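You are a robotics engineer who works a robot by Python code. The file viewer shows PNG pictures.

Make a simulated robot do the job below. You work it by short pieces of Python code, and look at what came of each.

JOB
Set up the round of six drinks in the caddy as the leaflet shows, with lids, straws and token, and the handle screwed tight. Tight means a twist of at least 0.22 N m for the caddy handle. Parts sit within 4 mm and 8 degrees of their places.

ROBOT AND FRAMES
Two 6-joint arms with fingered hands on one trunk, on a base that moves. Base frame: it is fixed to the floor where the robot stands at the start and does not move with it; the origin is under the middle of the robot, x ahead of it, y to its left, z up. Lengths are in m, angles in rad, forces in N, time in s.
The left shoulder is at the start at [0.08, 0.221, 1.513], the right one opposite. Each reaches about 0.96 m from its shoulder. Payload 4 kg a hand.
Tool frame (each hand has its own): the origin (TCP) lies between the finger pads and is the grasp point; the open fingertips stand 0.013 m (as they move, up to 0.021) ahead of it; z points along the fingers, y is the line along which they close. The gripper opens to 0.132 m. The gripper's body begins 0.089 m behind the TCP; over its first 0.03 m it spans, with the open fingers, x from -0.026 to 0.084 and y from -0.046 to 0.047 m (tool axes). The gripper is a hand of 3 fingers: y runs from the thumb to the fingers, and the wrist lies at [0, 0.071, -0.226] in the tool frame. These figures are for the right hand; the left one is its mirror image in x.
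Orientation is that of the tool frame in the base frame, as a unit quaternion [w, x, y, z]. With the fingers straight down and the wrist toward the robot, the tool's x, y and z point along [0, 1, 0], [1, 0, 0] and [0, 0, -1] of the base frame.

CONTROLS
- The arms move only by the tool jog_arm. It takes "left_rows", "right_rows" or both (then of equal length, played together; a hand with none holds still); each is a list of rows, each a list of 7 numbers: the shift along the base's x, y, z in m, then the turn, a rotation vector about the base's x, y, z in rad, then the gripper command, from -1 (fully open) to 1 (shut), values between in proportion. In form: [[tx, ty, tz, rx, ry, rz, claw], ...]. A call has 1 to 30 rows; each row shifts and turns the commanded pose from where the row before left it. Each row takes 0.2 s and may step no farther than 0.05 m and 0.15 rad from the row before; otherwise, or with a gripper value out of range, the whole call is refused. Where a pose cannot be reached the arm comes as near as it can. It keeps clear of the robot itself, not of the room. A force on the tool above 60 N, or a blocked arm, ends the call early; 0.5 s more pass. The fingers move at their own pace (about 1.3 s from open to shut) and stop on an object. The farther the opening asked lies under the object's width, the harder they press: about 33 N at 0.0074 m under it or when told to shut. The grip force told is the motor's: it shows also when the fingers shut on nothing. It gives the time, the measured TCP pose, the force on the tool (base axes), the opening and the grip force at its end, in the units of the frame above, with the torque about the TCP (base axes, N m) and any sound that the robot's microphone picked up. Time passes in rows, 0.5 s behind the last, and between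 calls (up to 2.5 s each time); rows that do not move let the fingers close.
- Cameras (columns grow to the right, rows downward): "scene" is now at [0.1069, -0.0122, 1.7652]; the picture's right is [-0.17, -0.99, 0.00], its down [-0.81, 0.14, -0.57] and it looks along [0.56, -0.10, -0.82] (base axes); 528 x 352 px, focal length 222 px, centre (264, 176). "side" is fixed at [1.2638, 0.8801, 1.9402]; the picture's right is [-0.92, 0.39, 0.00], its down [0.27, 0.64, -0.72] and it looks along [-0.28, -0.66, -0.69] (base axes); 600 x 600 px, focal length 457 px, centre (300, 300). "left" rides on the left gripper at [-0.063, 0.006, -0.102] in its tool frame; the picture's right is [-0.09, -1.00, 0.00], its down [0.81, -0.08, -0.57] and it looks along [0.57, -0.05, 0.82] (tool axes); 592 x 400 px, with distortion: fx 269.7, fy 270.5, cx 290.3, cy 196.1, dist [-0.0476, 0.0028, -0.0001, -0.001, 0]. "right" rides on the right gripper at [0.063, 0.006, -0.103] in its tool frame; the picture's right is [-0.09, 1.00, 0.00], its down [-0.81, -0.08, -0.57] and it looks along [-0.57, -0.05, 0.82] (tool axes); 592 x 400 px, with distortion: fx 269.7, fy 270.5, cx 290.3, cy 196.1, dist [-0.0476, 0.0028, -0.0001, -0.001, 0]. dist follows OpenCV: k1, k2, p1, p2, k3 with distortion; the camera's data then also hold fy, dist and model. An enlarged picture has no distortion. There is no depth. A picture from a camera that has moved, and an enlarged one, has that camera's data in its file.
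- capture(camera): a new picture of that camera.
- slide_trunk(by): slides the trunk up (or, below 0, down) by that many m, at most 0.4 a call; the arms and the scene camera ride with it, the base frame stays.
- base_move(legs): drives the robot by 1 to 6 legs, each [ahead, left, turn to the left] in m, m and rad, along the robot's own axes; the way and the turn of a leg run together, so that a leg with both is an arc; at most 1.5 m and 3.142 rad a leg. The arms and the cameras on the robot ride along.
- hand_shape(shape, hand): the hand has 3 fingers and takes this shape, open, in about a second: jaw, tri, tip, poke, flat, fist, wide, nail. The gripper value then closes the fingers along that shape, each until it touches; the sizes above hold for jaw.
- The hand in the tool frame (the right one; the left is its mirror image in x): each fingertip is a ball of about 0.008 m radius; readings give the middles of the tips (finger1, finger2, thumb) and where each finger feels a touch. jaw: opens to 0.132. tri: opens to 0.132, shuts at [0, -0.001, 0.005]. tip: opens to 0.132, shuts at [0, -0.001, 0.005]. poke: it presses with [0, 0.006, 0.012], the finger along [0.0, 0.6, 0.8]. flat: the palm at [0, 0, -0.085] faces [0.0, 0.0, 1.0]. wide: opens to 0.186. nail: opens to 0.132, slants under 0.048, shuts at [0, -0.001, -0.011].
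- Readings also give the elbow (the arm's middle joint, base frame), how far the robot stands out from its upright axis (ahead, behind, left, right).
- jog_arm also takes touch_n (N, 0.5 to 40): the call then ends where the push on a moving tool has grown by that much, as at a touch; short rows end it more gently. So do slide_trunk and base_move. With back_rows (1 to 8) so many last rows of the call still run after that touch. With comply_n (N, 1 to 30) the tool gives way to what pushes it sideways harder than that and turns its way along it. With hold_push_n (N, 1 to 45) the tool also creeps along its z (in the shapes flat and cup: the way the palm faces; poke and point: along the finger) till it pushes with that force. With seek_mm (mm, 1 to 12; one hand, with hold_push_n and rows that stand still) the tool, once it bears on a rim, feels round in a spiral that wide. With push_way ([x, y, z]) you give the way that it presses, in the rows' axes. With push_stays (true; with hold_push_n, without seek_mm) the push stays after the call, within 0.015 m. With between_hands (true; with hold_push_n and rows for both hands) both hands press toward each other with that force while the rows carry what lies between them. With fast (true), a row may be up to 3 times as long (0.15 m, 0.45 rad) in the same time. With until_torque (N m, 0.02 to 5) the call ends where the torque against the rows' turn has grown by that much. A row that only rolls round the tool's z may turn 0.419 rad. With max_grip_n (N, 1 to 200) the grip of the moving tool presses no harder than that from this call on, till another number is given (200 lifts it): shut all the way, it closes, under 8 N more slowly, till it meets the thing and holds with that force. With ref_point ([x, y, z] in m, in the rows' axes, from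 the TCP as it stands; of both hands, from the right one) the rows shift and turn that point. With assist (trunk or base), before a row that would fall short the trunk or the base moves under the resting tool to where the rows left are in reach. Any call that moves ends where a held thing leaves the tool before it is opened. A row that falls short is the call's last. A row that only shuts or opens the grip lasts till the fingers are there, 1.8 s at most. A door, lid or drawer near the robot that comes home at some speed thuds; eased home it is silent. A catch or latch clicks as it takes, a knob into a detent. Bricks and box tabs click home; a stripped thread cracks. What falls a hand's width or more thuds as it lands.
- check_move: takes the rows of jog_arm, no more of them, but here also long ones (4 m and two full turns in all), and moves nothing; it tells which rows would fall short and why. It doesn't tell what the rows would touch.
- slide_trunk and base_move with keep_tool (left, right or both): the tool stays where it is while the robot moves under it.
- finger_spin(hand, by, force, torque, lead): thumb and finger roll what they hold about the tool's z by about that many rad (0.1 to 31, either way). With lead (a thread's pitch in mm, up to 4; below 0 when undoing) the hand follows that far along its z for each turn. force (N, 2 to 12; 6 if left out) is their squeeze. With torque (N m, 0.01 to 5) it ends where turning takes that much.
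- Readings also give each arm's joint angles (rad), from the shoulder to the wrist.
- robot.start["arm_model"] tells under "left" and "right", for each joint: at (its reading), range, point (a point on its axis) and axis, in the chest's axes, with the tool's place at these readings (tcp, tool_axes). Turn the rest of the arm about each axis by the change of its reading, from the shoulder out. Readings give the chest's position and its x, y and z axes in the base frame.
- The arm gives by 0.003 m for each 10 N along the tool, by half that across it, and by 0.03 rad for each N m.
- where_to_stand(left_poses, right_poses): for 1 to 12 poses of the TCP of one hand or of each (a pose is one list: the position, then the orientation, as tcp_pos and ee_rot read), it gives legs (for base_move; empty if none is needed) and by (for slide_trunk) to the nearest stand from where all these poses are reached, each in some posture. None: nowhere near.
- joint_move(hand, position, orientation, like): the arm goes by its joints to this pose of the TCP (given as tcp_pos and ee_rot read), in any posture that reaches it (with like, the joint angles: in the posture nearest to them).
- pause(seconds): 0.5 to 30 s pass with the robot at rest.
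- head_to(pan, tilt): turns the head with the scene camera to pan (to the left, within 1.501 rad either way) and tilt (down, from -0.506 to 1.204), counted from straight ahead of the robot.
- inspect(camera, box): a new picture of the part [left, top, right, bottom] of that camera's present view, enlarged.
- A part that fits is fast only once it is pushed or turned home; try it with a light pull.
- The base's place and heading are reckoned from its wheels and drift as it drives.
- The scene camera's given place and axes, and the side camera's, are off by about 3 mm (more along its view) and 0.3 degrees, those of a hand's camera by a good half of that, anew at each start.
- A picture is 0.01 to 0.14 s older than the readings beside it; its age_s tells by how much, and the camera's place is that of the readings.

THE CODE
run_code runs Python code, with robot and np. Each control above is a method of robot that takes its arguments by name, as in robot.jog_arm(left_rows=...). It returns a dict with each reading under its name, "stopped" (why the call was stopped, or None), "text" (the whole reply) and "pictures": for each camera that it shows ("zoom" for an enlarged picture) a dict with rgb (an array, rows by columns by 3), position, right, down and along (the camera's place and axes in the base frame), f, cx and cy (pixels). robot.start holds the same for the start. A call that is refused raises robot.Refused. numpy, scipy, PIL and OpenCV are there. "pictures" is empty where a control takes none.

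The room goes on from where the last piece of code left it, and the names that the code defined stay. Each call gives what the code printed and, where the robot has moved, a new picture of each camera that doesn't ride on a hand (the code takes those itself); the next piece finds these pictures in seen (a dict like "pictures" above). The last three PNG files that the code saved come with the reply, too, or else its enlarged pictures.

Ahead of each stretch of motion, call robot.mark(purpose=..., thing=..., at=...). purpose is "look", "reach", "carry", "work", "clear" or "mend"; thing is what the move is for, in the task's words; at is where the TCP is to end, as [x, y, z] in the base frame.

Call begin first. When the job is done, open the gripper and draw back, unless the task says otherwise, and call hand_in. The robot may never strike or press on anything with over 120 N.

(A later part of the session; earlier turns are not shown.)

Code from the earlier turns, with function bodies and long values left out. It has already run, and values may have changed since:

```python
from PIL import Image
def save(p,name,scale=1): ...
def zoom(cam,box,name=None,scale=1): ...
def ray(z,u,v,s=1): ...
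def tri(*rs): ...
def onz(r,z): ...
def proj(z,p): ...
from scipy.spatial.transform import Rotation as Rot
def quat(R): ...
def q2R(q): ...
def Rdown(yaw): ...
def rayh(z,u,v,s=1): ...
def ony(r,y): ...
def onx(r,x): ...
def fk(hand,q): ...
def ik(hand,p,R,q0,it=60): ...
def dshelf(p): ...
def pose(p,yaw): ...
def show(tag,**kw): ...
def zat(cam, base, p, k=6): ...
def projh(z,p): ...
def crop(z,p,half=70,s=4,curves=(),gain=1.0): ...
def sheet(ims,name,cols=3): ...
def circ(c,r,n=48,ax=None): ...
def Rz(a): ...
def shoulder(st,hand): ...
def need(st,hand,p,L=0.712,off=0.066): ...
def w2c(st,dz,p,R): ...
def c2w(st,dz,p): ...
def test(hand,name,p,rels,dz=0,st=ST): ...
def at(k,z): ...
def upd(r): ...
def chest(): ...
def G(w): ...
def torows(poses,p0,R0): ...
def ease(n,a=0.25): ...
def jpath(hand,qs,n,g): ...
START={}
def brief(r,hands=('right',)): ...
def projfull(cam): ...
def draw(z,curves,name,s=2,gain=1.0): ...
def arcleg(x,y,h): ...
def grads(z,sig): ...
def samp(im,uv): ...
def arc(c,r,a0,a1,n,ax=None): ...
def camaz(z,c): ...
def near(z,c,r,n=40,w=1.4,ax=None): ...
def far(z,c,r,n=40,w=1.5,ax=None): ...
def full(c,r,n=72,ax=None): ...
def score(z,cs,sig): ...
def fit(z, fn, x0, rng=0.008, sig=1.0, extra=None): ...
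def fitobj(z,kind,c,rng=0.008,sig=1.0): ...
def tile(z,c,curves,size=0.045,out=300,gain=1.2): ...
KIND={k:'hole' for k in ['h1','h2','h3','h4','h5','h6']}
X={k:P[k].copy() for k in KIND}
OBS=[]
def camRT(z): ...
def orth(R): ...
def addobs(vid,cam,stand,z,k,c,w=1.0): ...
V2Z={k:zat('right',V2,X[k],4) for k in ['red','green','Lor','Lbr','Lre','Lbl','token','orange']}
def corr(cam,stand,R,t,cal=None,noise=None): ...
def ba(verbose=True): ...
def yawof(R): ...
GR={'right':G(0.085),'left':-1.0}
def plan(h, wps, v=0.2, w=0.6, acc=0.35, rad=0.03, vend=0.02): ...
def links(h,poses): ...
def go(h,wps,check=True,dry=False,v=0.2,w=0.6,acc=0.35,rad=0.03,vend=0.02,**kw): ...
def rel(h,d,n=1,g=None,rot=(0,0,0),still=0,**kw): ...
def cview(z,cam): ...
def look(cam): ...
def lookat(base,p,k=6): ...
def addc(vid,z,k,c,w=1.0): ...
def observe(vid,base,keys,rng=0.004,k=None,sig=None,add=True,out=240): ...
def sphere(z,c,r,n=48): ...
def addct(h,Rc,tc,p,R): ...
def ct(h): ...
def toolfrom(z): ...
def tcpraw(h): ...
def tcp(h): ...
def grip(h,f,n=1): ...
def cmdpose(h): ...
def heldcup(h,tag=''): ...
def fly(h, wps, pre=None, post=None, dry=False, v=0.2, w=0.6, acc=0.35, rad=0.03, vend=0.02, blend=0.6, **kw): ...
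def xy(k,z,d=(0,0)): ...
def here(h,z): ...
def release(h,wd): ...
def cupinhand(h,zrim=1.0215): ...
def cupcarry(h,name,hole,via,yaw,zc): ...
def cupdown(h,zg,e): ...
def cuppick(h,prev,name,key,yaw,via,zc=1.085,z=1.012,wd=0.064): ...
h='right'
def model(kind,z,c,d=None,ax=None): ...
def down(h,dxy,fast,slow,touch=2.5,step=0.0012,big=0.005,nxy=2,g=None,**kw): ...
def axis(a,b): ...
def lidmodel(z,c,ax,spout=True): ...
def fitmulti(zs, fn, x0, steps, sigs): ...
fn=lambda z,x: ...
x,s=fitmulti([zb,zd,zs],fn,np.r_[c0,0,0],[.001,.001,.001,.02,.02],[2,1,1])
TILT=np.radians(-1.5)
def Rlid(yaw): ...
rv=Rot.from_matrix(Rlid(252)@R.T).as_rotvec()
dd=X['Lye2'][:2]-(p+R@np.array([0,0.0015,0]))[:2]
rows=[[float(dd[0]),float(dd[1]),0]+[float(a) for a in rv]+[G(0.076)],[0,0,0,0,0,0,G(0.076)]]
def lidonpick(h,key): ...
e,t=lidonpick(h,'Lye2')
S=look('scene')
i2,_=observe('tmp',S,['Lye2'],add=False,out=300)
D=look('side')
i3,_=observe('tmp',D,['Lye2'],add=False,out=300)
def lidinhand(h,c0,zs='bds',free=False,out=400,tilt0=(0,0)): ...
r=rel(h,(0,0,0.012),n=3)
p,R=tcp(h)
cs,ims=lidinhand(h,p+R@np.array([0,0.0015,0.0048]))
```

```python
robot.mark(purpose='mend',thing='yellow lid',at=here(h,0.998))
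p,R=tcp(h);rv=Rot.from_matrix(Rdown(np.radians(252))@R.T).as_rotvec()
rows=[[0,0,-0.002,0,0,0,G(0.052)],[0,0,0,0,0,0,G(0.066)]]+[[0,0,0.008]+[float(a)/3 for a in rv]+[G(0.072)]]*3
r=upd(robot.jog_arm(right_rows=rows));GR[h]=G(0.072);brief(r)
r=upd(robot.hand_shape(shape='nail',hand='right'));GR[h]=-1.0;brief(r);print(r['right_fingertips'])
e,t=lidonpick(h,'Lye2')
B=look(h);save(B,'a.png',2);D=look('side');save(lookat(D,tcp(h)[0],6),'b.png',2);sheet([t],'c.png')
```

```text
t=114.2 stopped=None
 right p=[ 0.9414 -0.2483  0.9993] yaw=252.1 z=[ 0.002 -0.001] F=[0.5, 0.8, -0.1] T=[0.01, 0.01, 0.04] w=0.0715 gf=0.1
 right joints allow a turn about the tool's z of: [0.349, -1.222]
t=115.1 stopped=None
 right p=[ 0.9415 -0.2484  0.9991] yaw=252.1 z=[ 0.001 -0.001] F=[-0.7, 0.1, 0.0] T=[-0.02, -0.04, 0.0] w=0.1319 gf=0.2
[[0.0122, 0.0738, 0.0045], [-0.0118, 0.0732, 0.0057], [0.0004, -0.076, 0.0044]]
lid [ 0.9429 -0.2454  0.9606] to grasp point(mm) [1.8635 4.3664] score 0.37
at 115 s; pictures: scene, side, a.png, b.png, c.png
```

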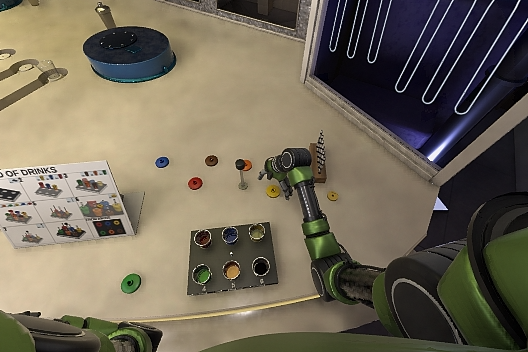

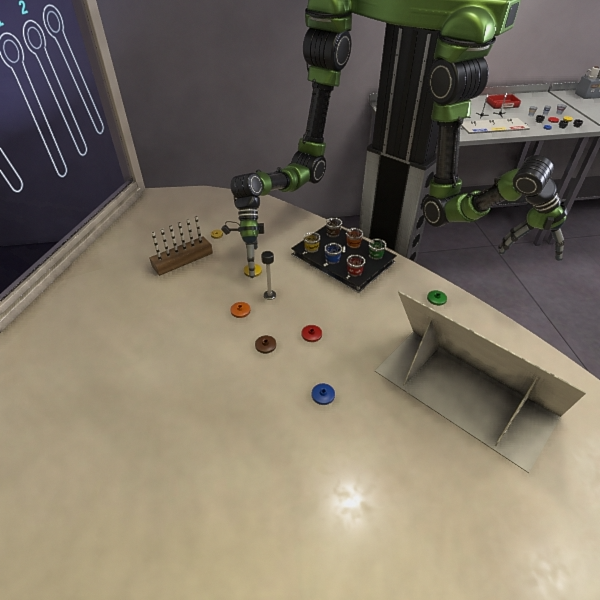

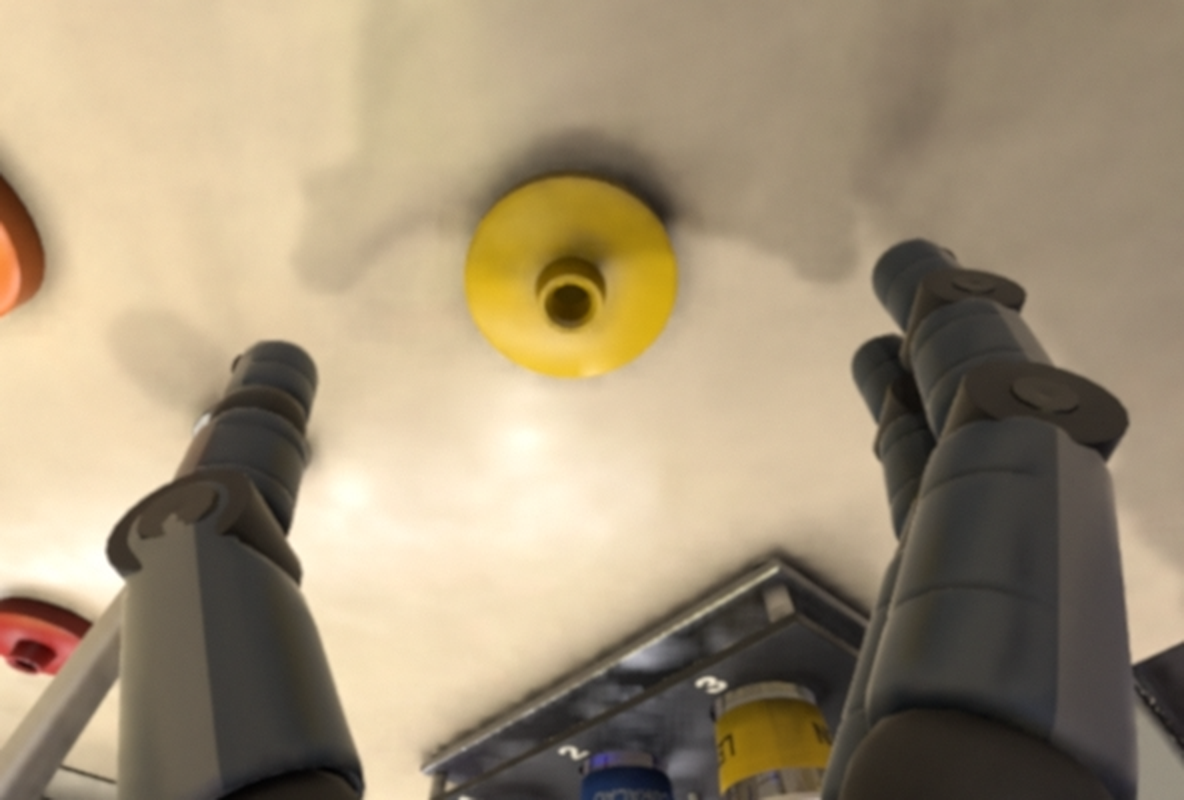

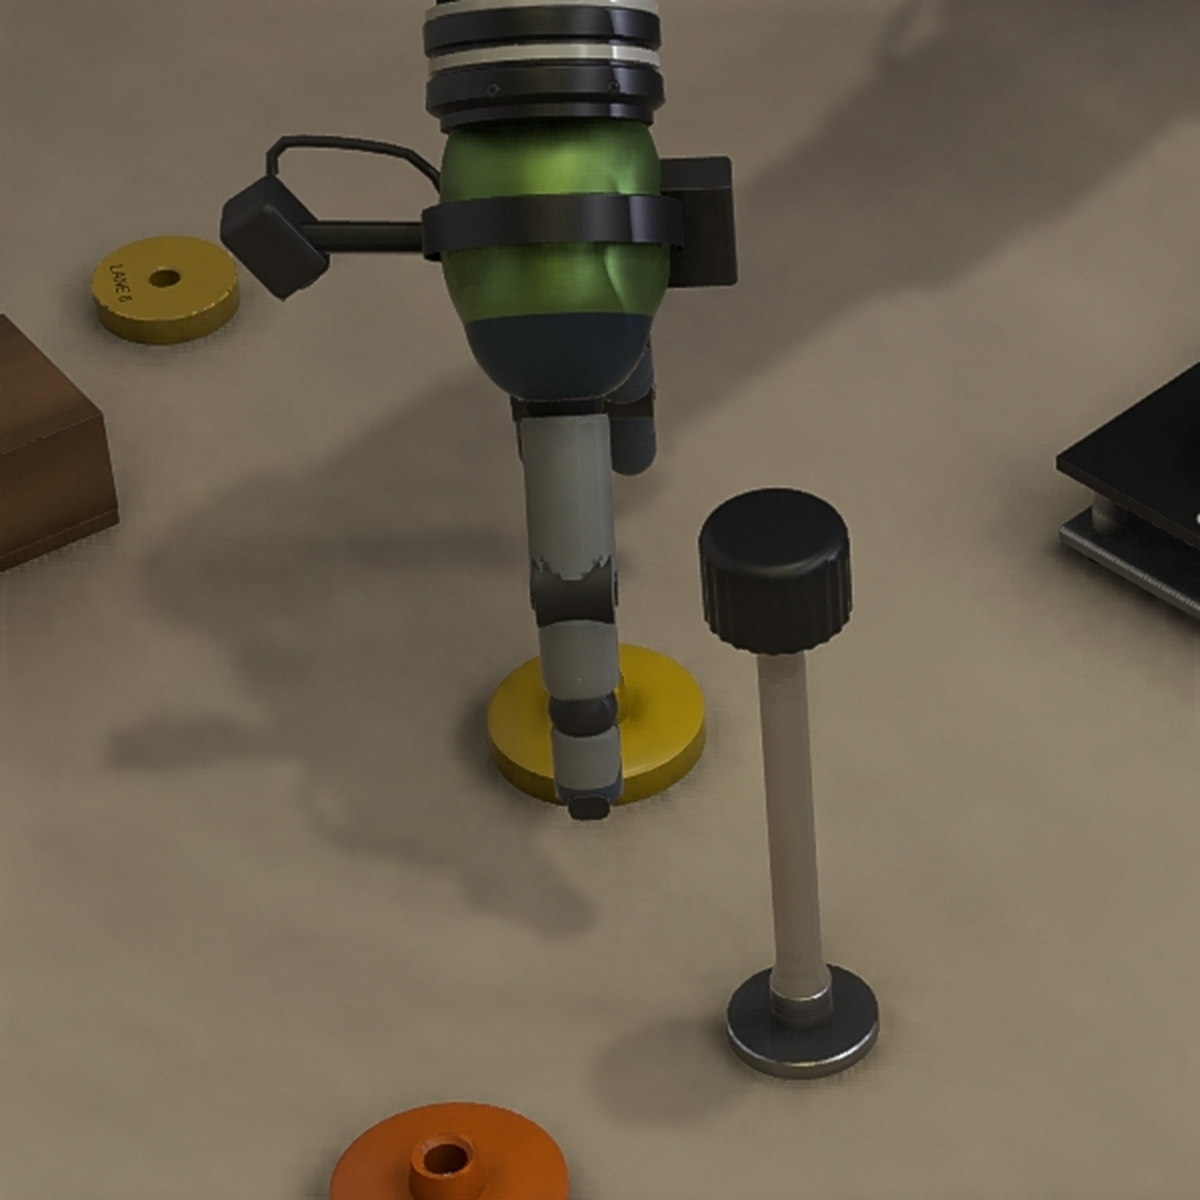

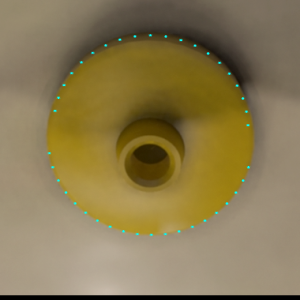

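```python
X['Lye2'][:2]=[0.9429,-0.2454]
robot.mark(purpose='reach',thing='yellow lid',at=xy('Lye2',0.968))
rows=[[float(e[0])/2,float(e[1])/2,-0.002,0,0,0,G(0.03)]]*2+[[0,0,-0.002,0,0,0,G(0.03)]]*3
r=upd(robot.jog_arm(right_rows=rows));GR[h]=G(0.03);brief(r);print(r['right_fingertips'])
p,R=tcp(h);B=look(h);zb=lookat(B,p+R@np.array([0,0,-0.003]),2.2);save(zb,'a.png',2)
S=look('scene');zs=lookat(S,p,6);D=look('side');zd=lookat(D,p,6);sheet([tile(zs,p,[],size=0.055,out=600,gain=1.5),tile(zd,p,[],size=0.055,out=600,gain=1.5)],'b.png')
```

```text
t=116.7 stopped=None
 right p=[ 0.9448 -0.2439  0.987 ] yaw=252.1 z=[ 0.003 -0.002] F=[1.7, 0.2, 0.4] T=[0.02, 0.02, 0.01] w=0.0394 gf=4.5
 right joints allow a turn about the tool's z of: [0.349, -1.222]
[[0.012, 0.0289, -0.0107], [-0.012, 0.0293, -0.0101], [-0.0007, -0.0298, -0.0108]]
at 117 s; pictures: scene, side, a.png, b.png
```

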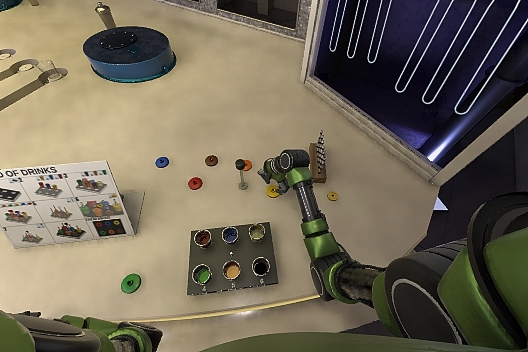

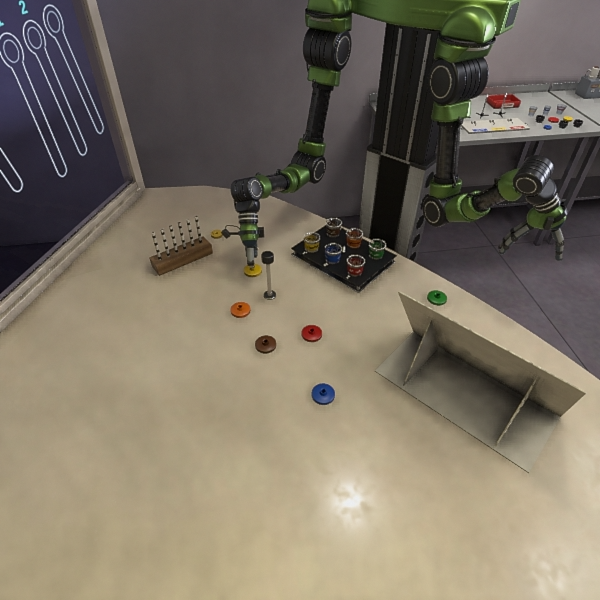

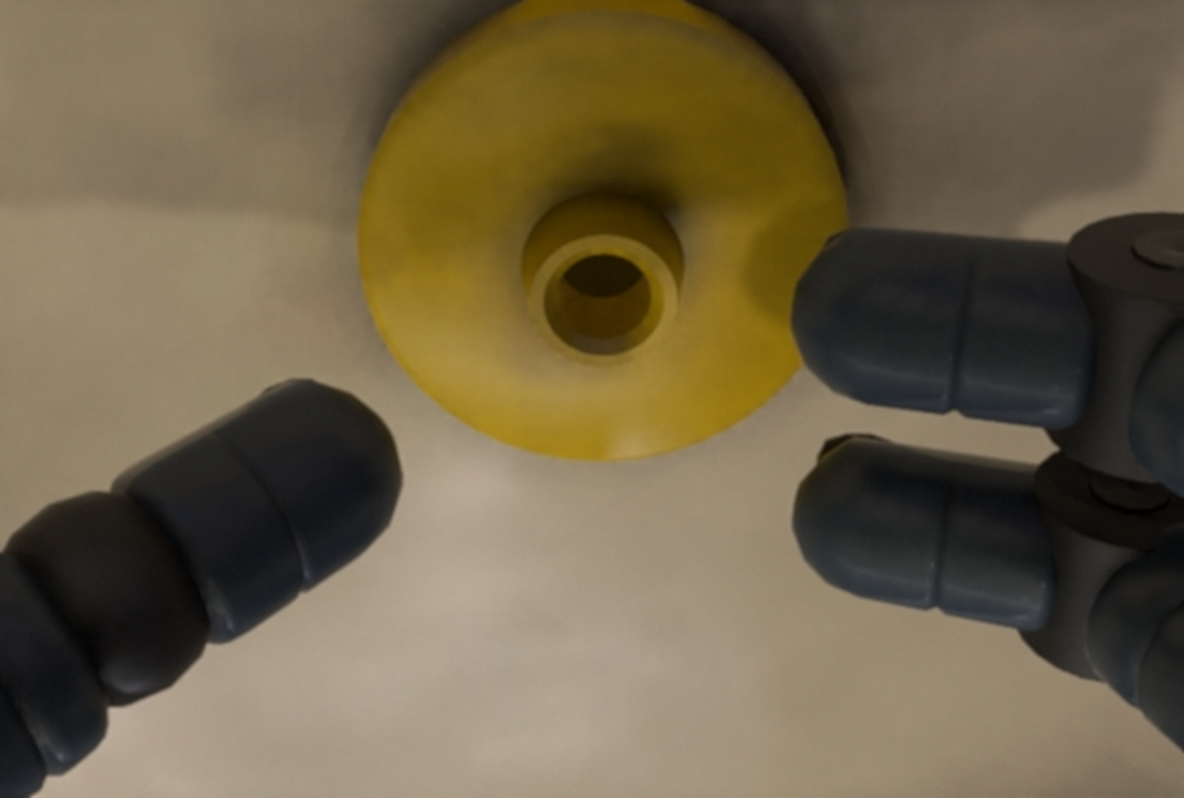

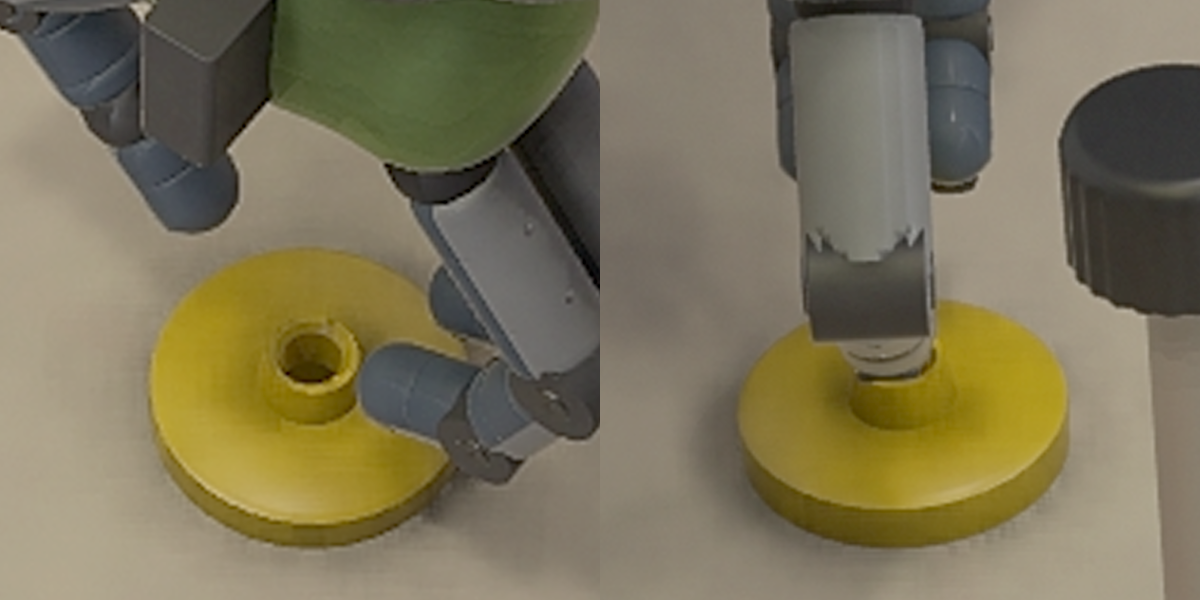

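```python
p,R=tcp(h);B=look(h)
tips=[p+R@np.array(t) for t in [[0.012,0.024,-0.0105],[-0.012,0.024,-0.0105],[0,-0.0245,-0.0105]]]
ims=[]
for t in tips:
    z=lookat(B,t,4);ims.append(tile(z,t,[sphere(z,t,0.008)],size=0.022,out=450,gain=1.8))
pl,Rl=tcp('left');D=look('side');S=look('scene')
for t in [[0,-0.075,0.004],[0.0,0.074,0.005]]:
    t=pl+Rl@np.array(t);z=lookat(D,t,6);ims.append(tile(z,t,[],size=0.03,out=450,gain=1.8))
t=p+R@np.array([0,0,-0.01]);z=lookat(S,t,6);ims.append(tile(z,t,[],size=0.045,out=450,gain=1.8))
sheet(ims,'a.png')
# lid profile from a low view
z=V2Z['Lre'];z=dict(z);z.pop('_g',None);c,s=fitobj(z,'lid',X['Lre'],0.006,2.0)
ims=[]
for zz,cc in [(z,c),(START['Lre','side'],fitobj(START['Lre','side'],'lid',X['Lre'],0.012,1.0)[0])]:
    fn=lambda x:[(full(cc+[0,0,x[0]],x[1]),'e')];xt,s=fitmulti([zz],lambda z,x:fn(x),[0.011,0.0085],[.0005,.0003],[1.0]);print('spout top',xt,s)
    fb=lambda x:[(near(zz,cc+[0,0,x[0]],0.0097,w=1.3),'e')];xb,s=fitmulti([zz],lambda z,x:fb(x),[0.002],[.0005],[1.0]);print('spout foot',xb,s)
    ims.append(tile(zz,cc,fn(xt)+fb(xb)+[circ(cc,0.0298)],size=0.035,out=650,gain=1.5))
sheet(ims,'b.png')
```

```text
spout top [0.0095 0.0047] 0.5574365258216858
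spout foot [0.0015] 0.500306248664856
spout top [0.009  0.0055] 0.5625268220901489
spout foot [0.001] 0.43539920449256897
at 117 s; pictures: a.png, b.png
```

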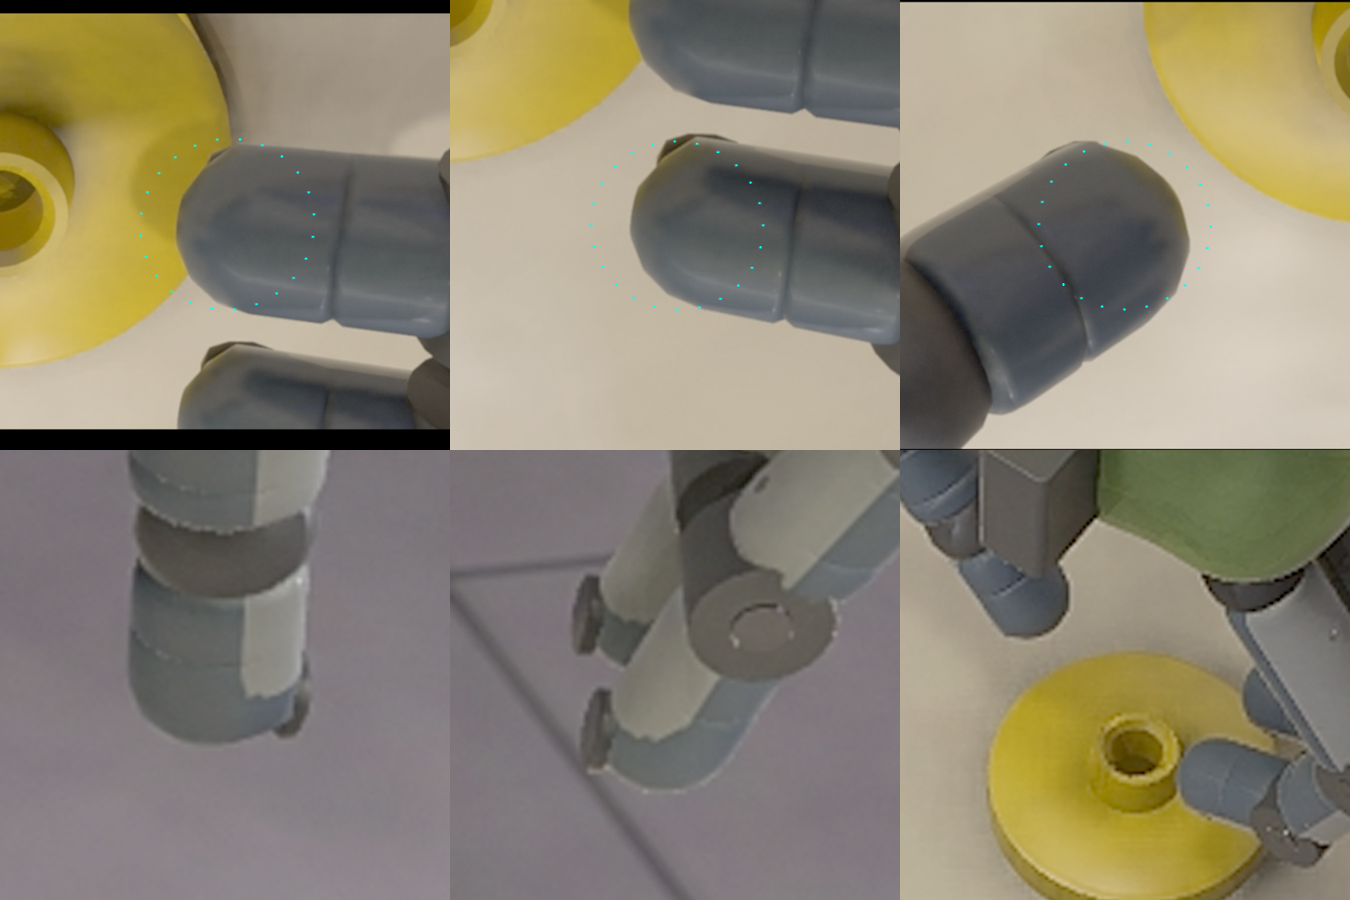

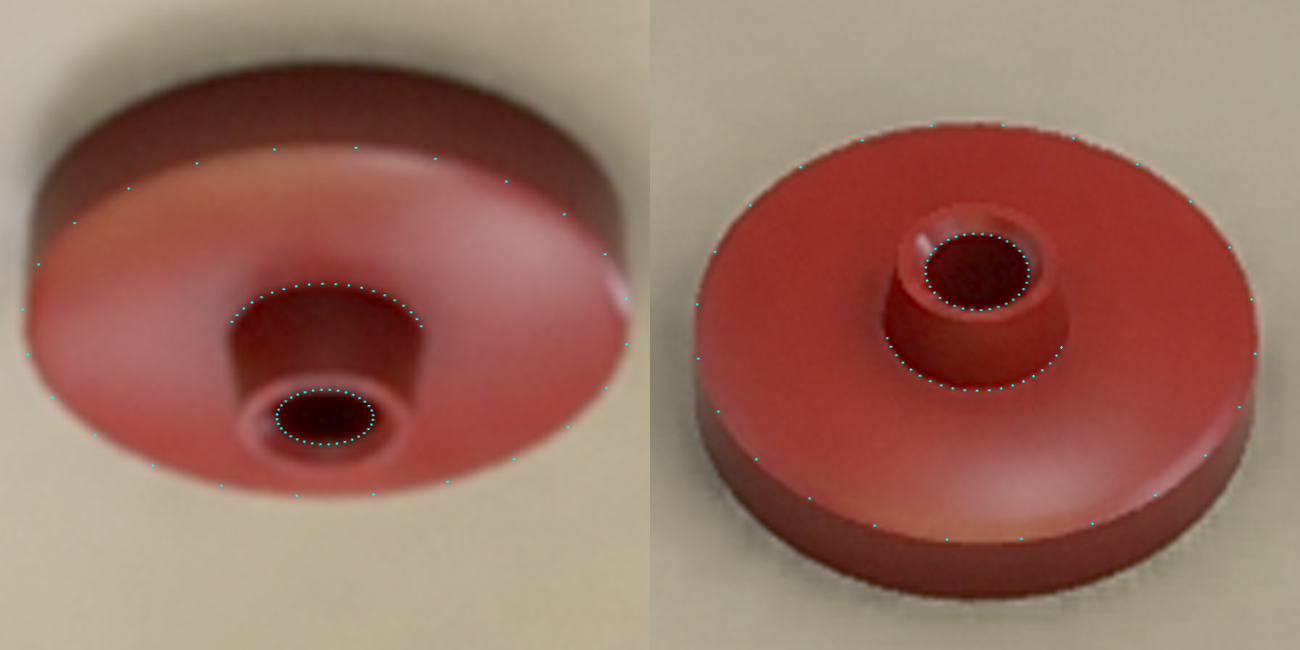

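```python
e,t=lidonpick(h,'Lye2')
robot.mark(purpose='reach',thing='yellow lid',at=xy('Lye2',0.953))
rows=[[float(e[0])/2,float(e[1])/2,-0.002,0,0,0,G(0.062)]]*2+[[0,0,-0.004,0,0,0,G(0.062)]]*3
r=upd(robot.jog_arm(right_rows=rows));GR[h]=G(0.062);brief(r);print(r['right_fingertips'])
e,t=lidonpick(h,'Lye2')
p,R=tcp(h);B=look(h);zb=lookat(B,p+R@np.array([0,0,-0.003]),1.7);save(zb,'a.png',2)
```

```text
lid [ 0.9451 -0.2459  0.9606] to grasp point(mm) [ 0.7199 -0.5501] score 0.35
t=118.5 stopped=None
 right p=[ 0.9466 -0.2456  0.9729] yaw=252.1 z=[ 0.003 -0.   ] F=[0.8, -0.3, 0.4] T=[0.02, -0.01, 0.01] w=0.0621 gf=0.0
 right joints allow a turn about the tool's z of: [0.349, -1.222]
[[0.0118, 0.0392, -0.0014], [-0.0123, 0.039, -0.0013], [0.0, -0.04, -0.0034]]
lid [ 0.9444 -0.2467  0.9606] to grasp point(mm) [-1.7818  0.3325] score 0.37
at 118 s; pictures: scene, side, a.png
```

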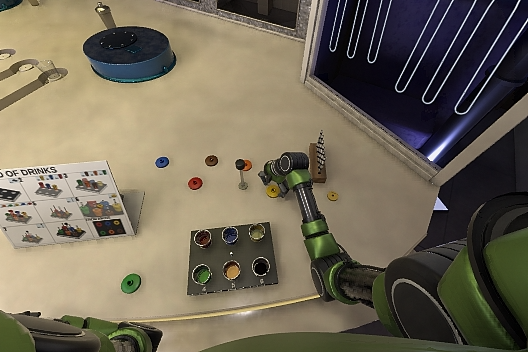

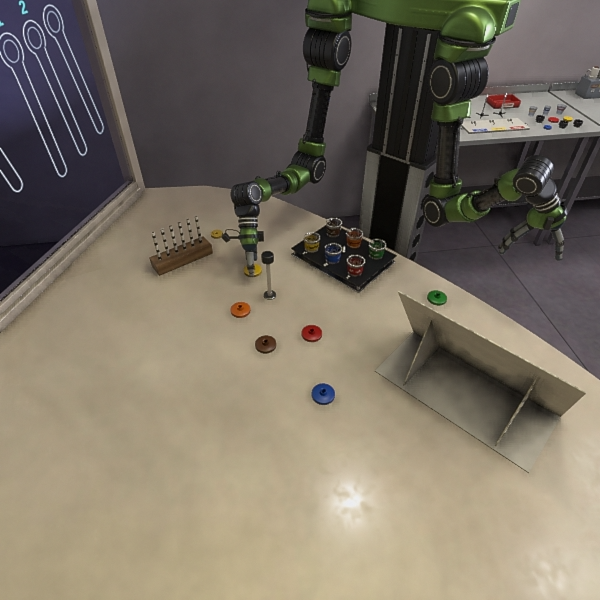

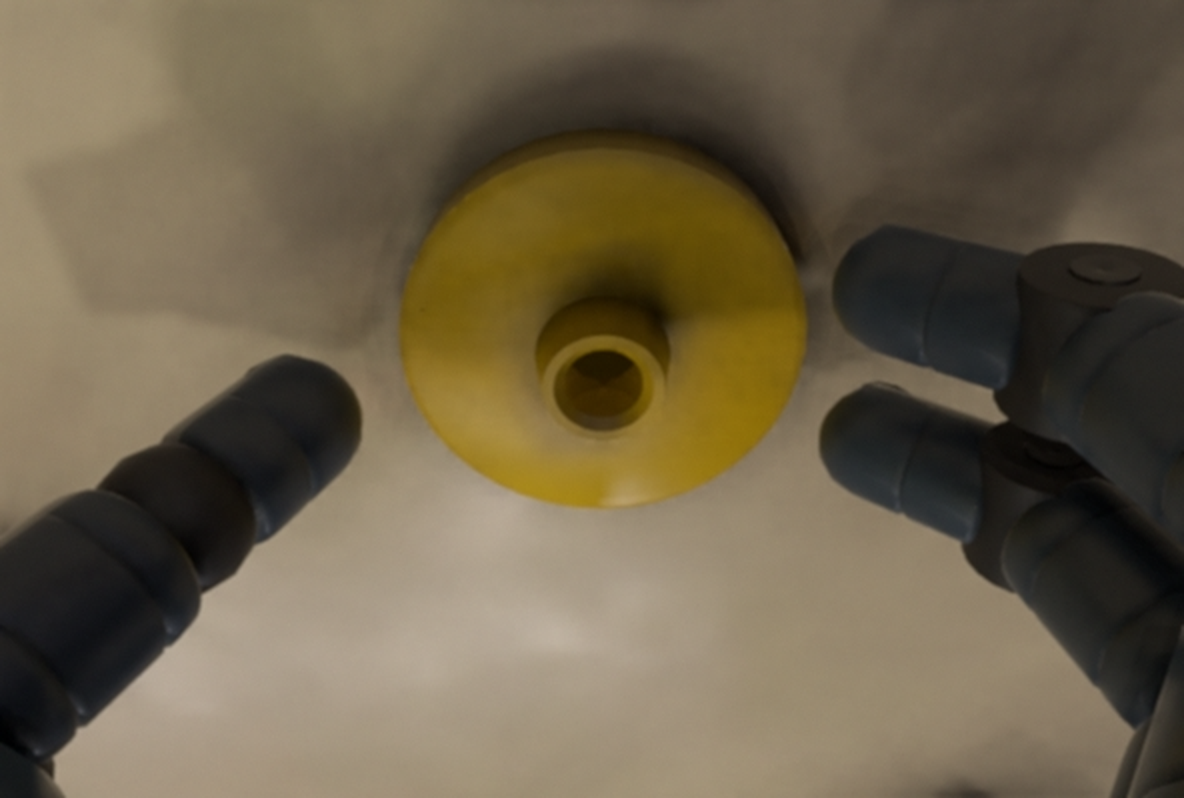

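```python
TILT=np.radians(-0.9)
p,R=tcp(h);rv=Rot.from_matrix(Rlid(252)@R.T).as_rotvec();g=GR[h]
rows=[[float(e[0]),float(e[1]),-0.003]+[float(a) for a in rv]+[g],[0,0,-0.004,0,0,0,g],[0,0,-0.004,0,0,0,g]]+[[0,0,-0.0012,0,0,0,g]]*7
r=upd(robot.jog_arm(right_rows=rows,touch_n=2.5));brief(r);print(r['right_fingertips'])
e,t=lidonpick(h,'Lye2')
p,R=tcp(h);B=look(h);zb=lookat(B,p+R@np.array([0,0,-0.003]),1.7);save(zb,'a.png',2)
```

```text
t=120.8 stopped=stopped in row 9 (right hand): the force on the tool changed by as much as was asked; the commanded pose now lies on the row's line, as far along as the tool got
 right p=[ 0.9431 -0.2453  0.9582] yaw=252.1 z=[-0.003 -0.012] F=[0.3, -0.3, 0.2] T=[0.0, 0.02, -0.01] w=0.0622 gf=0.1
 right_touch: [None, None, [0.0004, -0.0432, 0.0077]]
 right joints allow a turn about the tool's z of: [0.349, -1.396]
 stopped in row 9 (right hand): the force on the tool changed by as much as was asked; the commanded pose now lies on the row's line, as far along as the tool got
[[0.0118, 0.0392, -0.0014], [-0.0123, 0.039, -0.0013], [0.0, -0.04, -0.0034]]
lid [ 0.9427 -0.2465  0.9606] to grasp point(mm) [0.0309 0.3579] score 0.35
at 121 s; pictures: scene, side, a.png
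```

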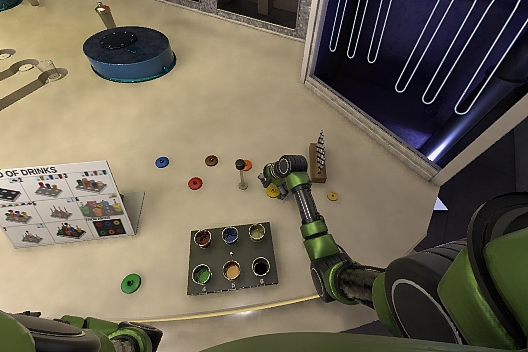

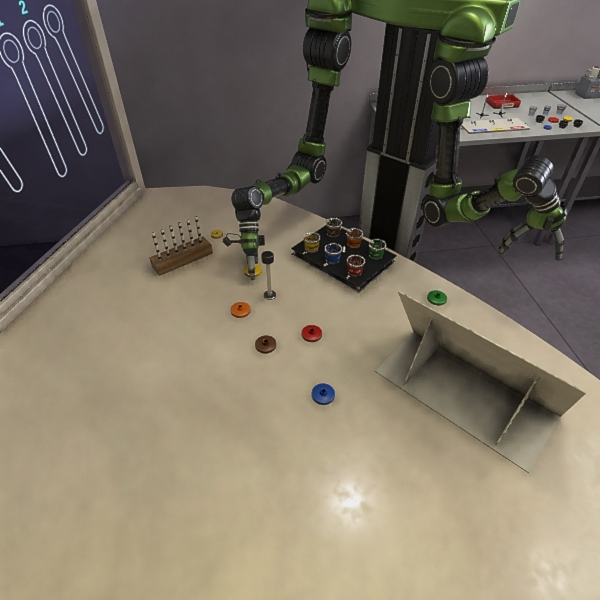

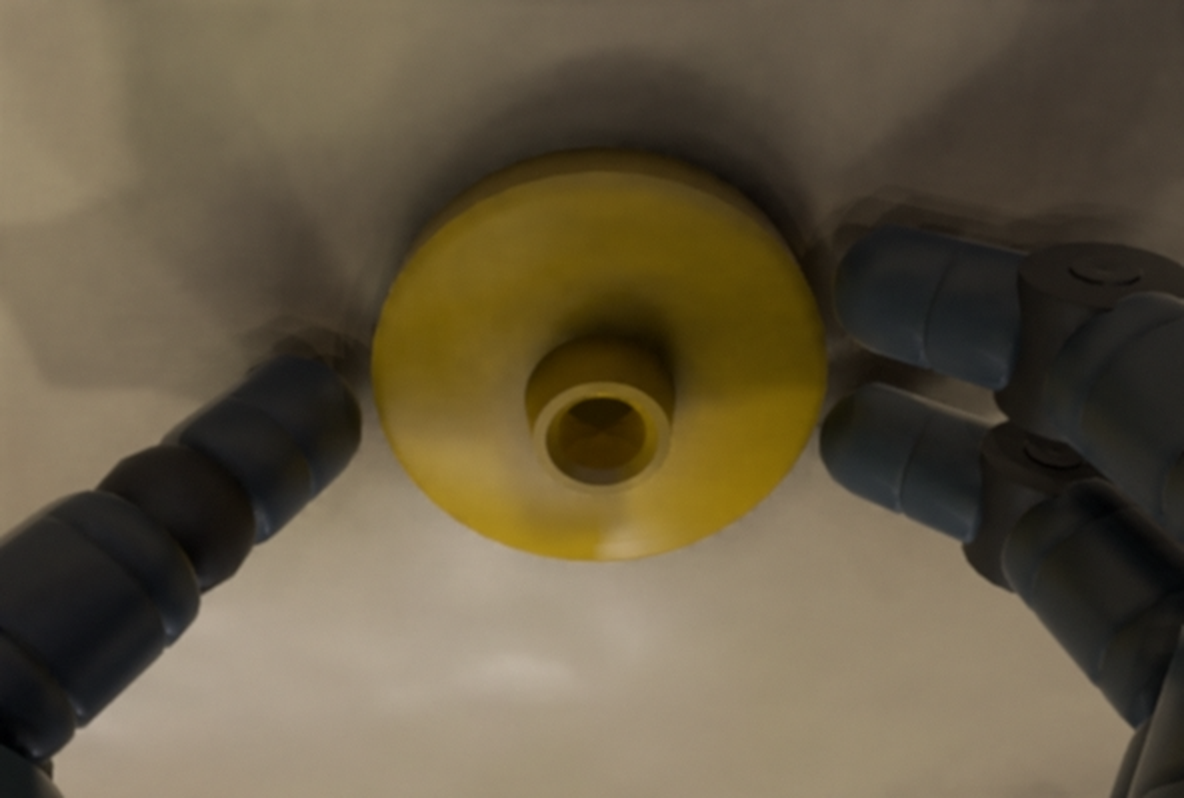

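```python
g=GR[h]
r=upd(robot.jog_arm(right_rows=[[0,0,-0.0022,0,0,0,g],[0,0,-0.0022,0,0,0,g],[0,0,0,0,0,0,1.0]],max_grip_n=6));GR[h]=1.0;brief(r);print(r['right_fingertips'])
cs,ims=lidinhand(h,X['Lye2']);sheet(ims,'a.png')
```

```text
t=122.3 stopped=None
 right p=[ 0.9435 -0.2435  0.9535] yaw=252.1 z=[-0.003 -0.013] F=[0.2, -0.6, 1.1] T=[0.04, 0.02, 0.01] w=0.0553 gf=6.3
 right_touch: [[0.0106, 0.029, -0.0045], [-0.0112, 0.0307, -0.0034], [-0.0013, -0.03, -0.004]]
 right joints allow a turn about the tool's z of: [0.349, -1.396]
[[0.0121, 0.0364, -0.0057], [-0.0116, 0.0364, -0.0061], [0.0001, -0.0354, -0.0074]]
  right lid in tool [ 0.2  1.3 -7.1] world [ 0.9433 -0.2447  0.9606] score 0.36
  side lid in tool [ 2.8  2.9 -7.1] world [ 0.9454 -0.247   0.9606] score 0.33
  scene lid in tool [ 1.8  2.2 -7.1] world [ 0.9446 -0.246   0.9606] score 0.34
at 122 s; pictures: scene, side, a.png
```

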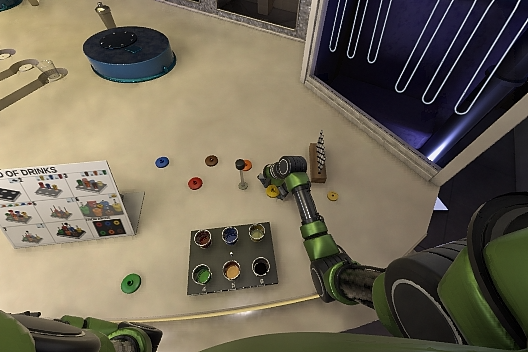

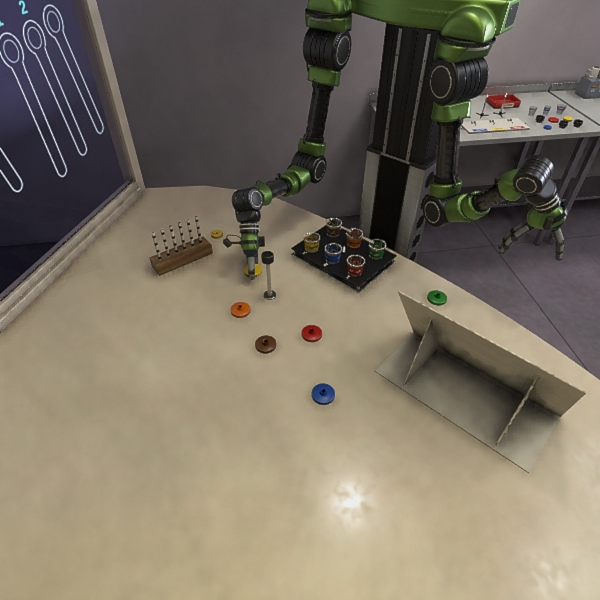

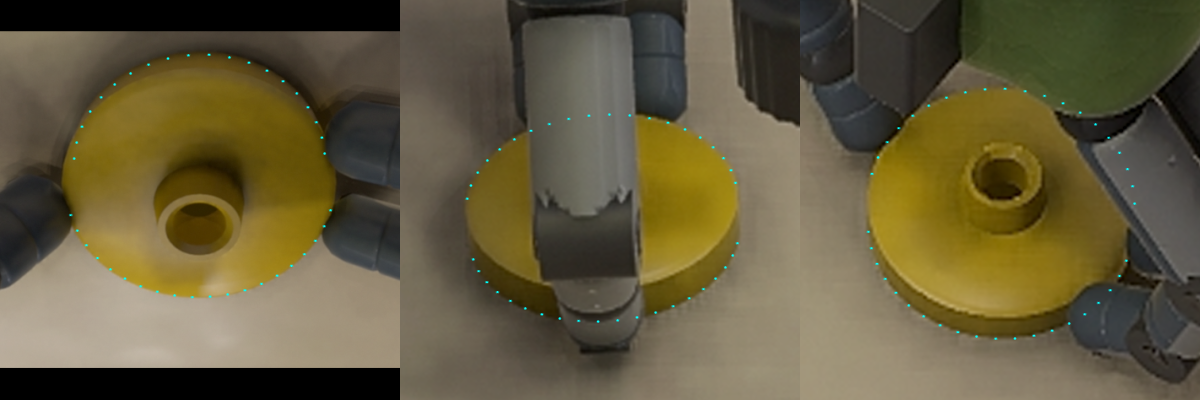

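```python
robot.mark(purpose='carry',thing='yellow lid',at=xy('c3',1.03))
r=rel(h,(0,0,0.016),n=3);print(r['right_fingertips'])
p,R=tcp(h);cs,ims=lidinhand(h,p+R@np.array([0,0.0015,-0.007]));sheet(ims,'a.png')
```

```text
t=123.4 stopped=None
 right p=[ 0.9444 -0.2451  0.9699] yaw=252.1 z=[-0.004 -0.012] F=[-0.9, 0.3, -0.3] T=[-0.01, 0.02, -0.04] w=0.0551 gf=5.6
 right_touch: [[0.0099, 0.0291, -0.0047], [-0.0112, 0.0298, -0.0042], [-0.0005, -0.0303, -0.0033]]
 right joints allow a turn about the tool's z of: [0.349, -1.222]
[[0.0118, 0.0353, -0.0066], [-0.0116, 0.0364, -0.0061], [0.0001, -0.0354, -0.0074]]
  right lid in tool [ 0.7  1.1 -7. ] world [ 0.9447 -0.2462  0.9769] score 0.39
  side lid in tool [ 1.6  0.  -7. ] world [ 0.9459 -0.2455  0.9769] score 0.29
  scene lid in tool [ 0.4  1.2 -7. ] world [ 0.9444 -0.2463  0.9769] score 0.30
at 123 s; pictures: scene, side, a.png
```

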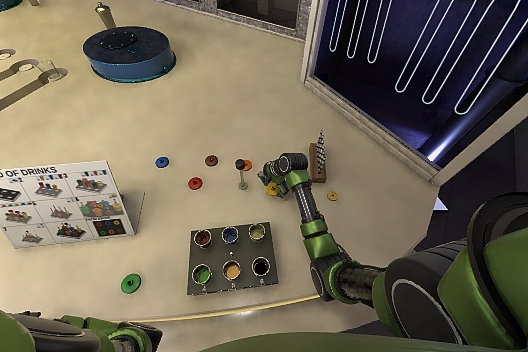

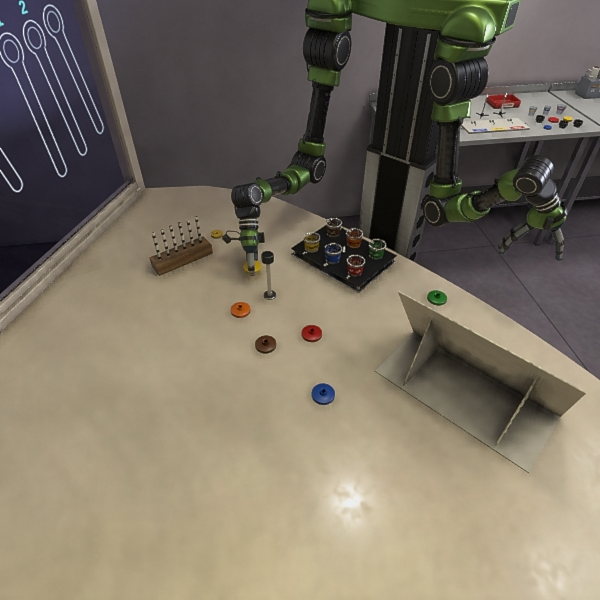

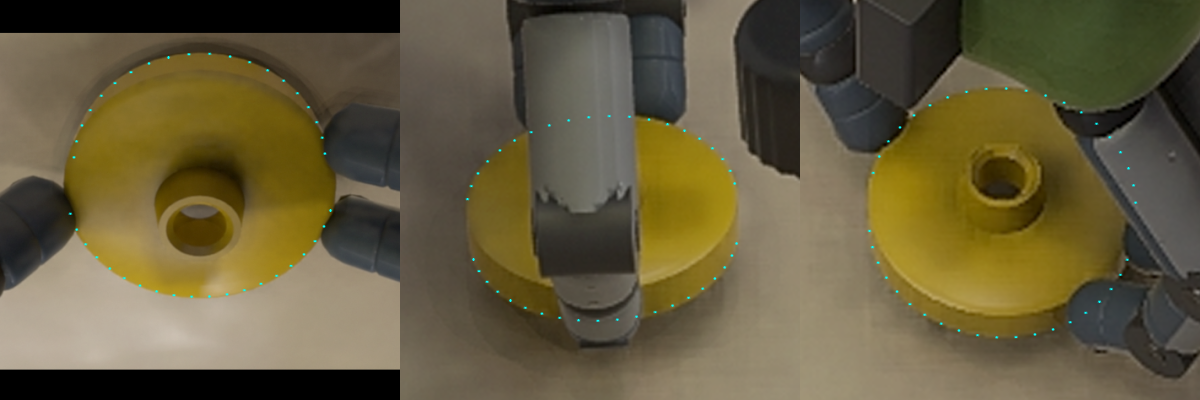

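```python
z0=lookat(look(h),cs[0],2.3)
r=upd(robot.pause(seconds=1.5));brief(r);print(r['right_fingertips'])
p,R=tcp(h);c0=p+R@np.array([0,0.0012,-0.007])
zb=lookat(look(h),c0,2.3);zd=lookat(look('side'),c0,6);zs=lookat(look('scene'),c0,6)
fn=lambda z,x:lidmodel(z,x[:3],axis(x[3],x[4]))
for z in (zb,zd,zs):
    x,s=fitmulti([z],fn,np.r_[c0,0,0],[.001,.001,.001,.02,.02],[2 if z is zb else 1]);print(z['cam'],'lid in tool',R.T@(x[:3]-p)*1000,'tilt deg',np.degrees(x[3:]),s)
print(z0['cx'],zb['cx'],z0['cy'],zb['cy'])
Image.fromarray(np.hstack([z0['rgb'],zb['rgb']]).astype(np.uint8)).save('a.png')
```

```text
t=124.9 stopped=None
 right p=[ 0.9446 -0.245   0.97  ] yaw=252.1 z=[-0.004 -0.012] F=[0.6, 0.0, 0.1] T=[-0.05, 0.0, 0.02] w=0.0551 gf=6.1
 left_mean force: [-0.07, -0.09, -0.04]
 right_mean force: [0.15, -0.15, 0.01]
 right_touch: [[0.01, 0.0283, -0.0053], [-0.011, 0.0296, -0.0042], [-0.0006, -0.0297, -0.004]]
[[0.0118, 0.0353, -0.0066], [-0.0116, 0.0364, -0.0061], [0.0001, -0.0354, -0.0074]]
right lid in tool [ 1.1524  0.7966 -7.7844] tilt deg [0.5767 0.9123] 0.4055006504058838
side lid in tool [ 1.9319  4.1083 -3.7667] tilt deg [-0.2586  1.4262] 0.2884942591190338
scene lid in tool [ 41.3507 -26.4213  68.6765] tilt deg [ 4.373  -6.5396] 0.35491371154785156
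286.7 284.4 218.1 215.8
at 125 s; pictures: scene, side, a.png
```

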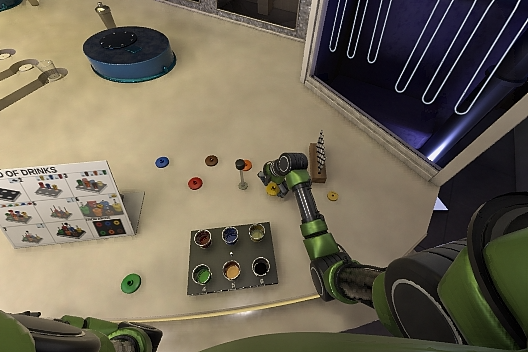

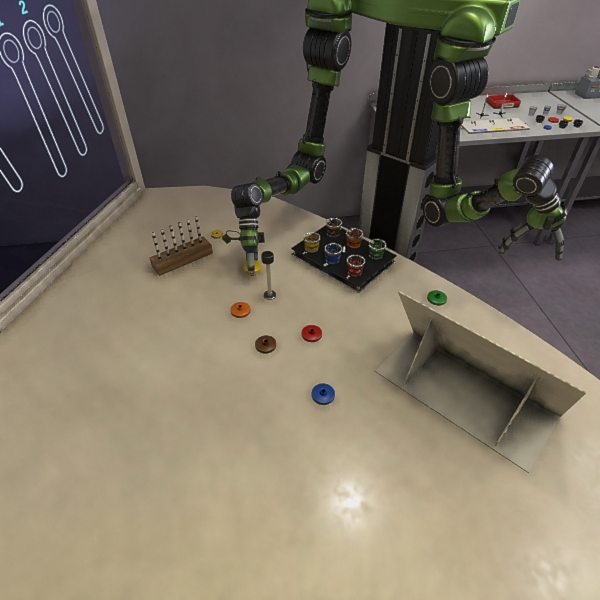

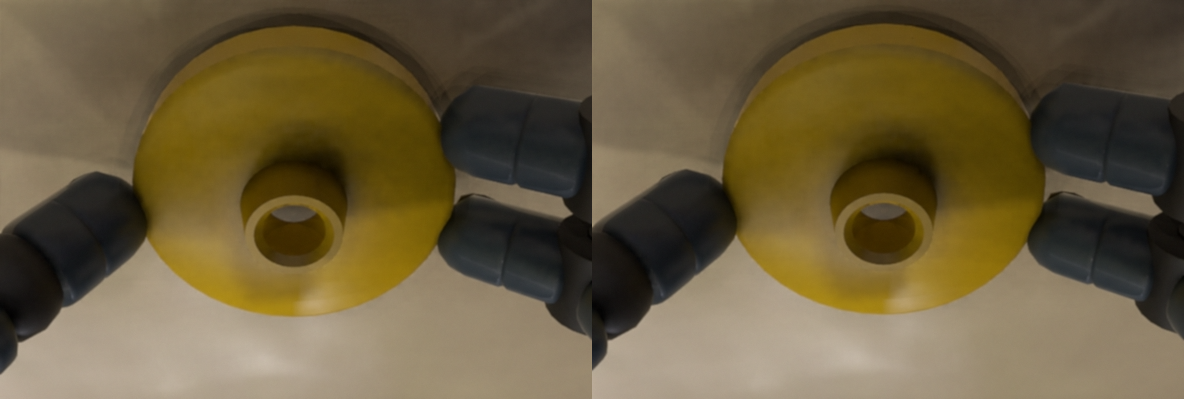

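```python
LO=np.array([0.0007,0.0011,-0.007])
def lidcarry(h,name,cup,via,yaw,zc,lo,Rf=None):
    Rt=(Rf or Rlid)(yaw);o=Rt@lo;zh=1.0315+0.0065+0.0096-o[2]
    robot.mark(purpose='carry',thing=name+' lid',at=xy(cup,1.0335-o[2],-o[:2]))
    p,R=tcp(h)
    return fly(h,[(here(h,zc),None,None)]+via+[(xy(cup,zc,-o[:2]),Rt,None),(xy(cup,zh,-o[:2]),Rt,None)],v=0.17,acc=0.25,rad=0.03)
def overcup(h,cup,lo,others=(),views='d'):
    p,R=tcp(h);c0=p+R@lo
    cs,ims=lidinhand(h,c0,'b'+views)
    B=look(h)
    if others:
        i2,res=observe('tmp',B,others,add=False,rng=0.003,out=400);ims+=i2
    D=look('side');zd=lookat(D,X[cup],6)
    cc,s=fit(zd,lambda x:[(near(zd,np.r_[x,X[cup][2]],0.027,w=1.2),'r')],X[cup][:2],0.002);print('side: cup rim d(mm)',(cc-X[cup][:2])*1000,'score %.2f'%s)
    for c in cs: print('lid - cup (mm)',np.round((c-X[cup])*1000,1))
    ims.append(tile(zd,X[cup],[near(zd,np.r_[cc,X[cup][2]],0.027,w=1.2)],out=400))
    sheet(ims,'a.png');return cs
r=lidcarry(h,'yellow','c3',[],256,1.06,LO)
cs=overcup(h,'c3',LO,['c5'])
save(look(h),'b.png',2)
```

```text
rows 13 ikerr 0.0001 q3 1.67 2.28 q5 -1.53 q6 2.83 low elbow [ 0.5488 -0.5577  1.1336]
t=126.9 stopped=stopped in row 8 (right hand): the held thing left the tool; the commanded pose is now the measured one
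 right p=[ 0.8744 -0.2472  1.058 ] yaw=253.1 z=[-0.006 -0.014] F=[0.7, 0.1, 0.5] T=[0.02, -0.01, 0.04] w=0.0431 gf=0.1
 right joints allow a turn about the tool's z of: [0.349, -0.873]
 stopped in row 8 (right hand): the held thing left the tool; the commanded pose is now the measured one
 miss(mm) [144.    1.6  17.4] meas-cmd [ 1.4 -1.4 -0.8]
Traceback (most recent call last):
  File "code58", line 18, in <module>
    r=lidcarry(h,'yellow','c3',[],256,1.06,LO)
  File "code58", line 6, in lidcarry
    return fly(h,[(here(h,zc),None,None)]+via+[(xy(cup,zc,-o[:2]),Rt,None),(xy(cup,zh,-o[:2]),Rt,None)],v=0.17,acc=0.25,rad=0.03)
  File "code30", line 23, in fly
    if r['stopped']: raise RuntimeError(r['stopped'])
                     ^^^^^^^^^^^^^^^^^^^^^^^^^^^^^^^^
RuntimeError: stopped in row 8 (right hand): the held thing left the tool; the commanded pose is now the measured one
at 127 s; pictures: scene, side
```

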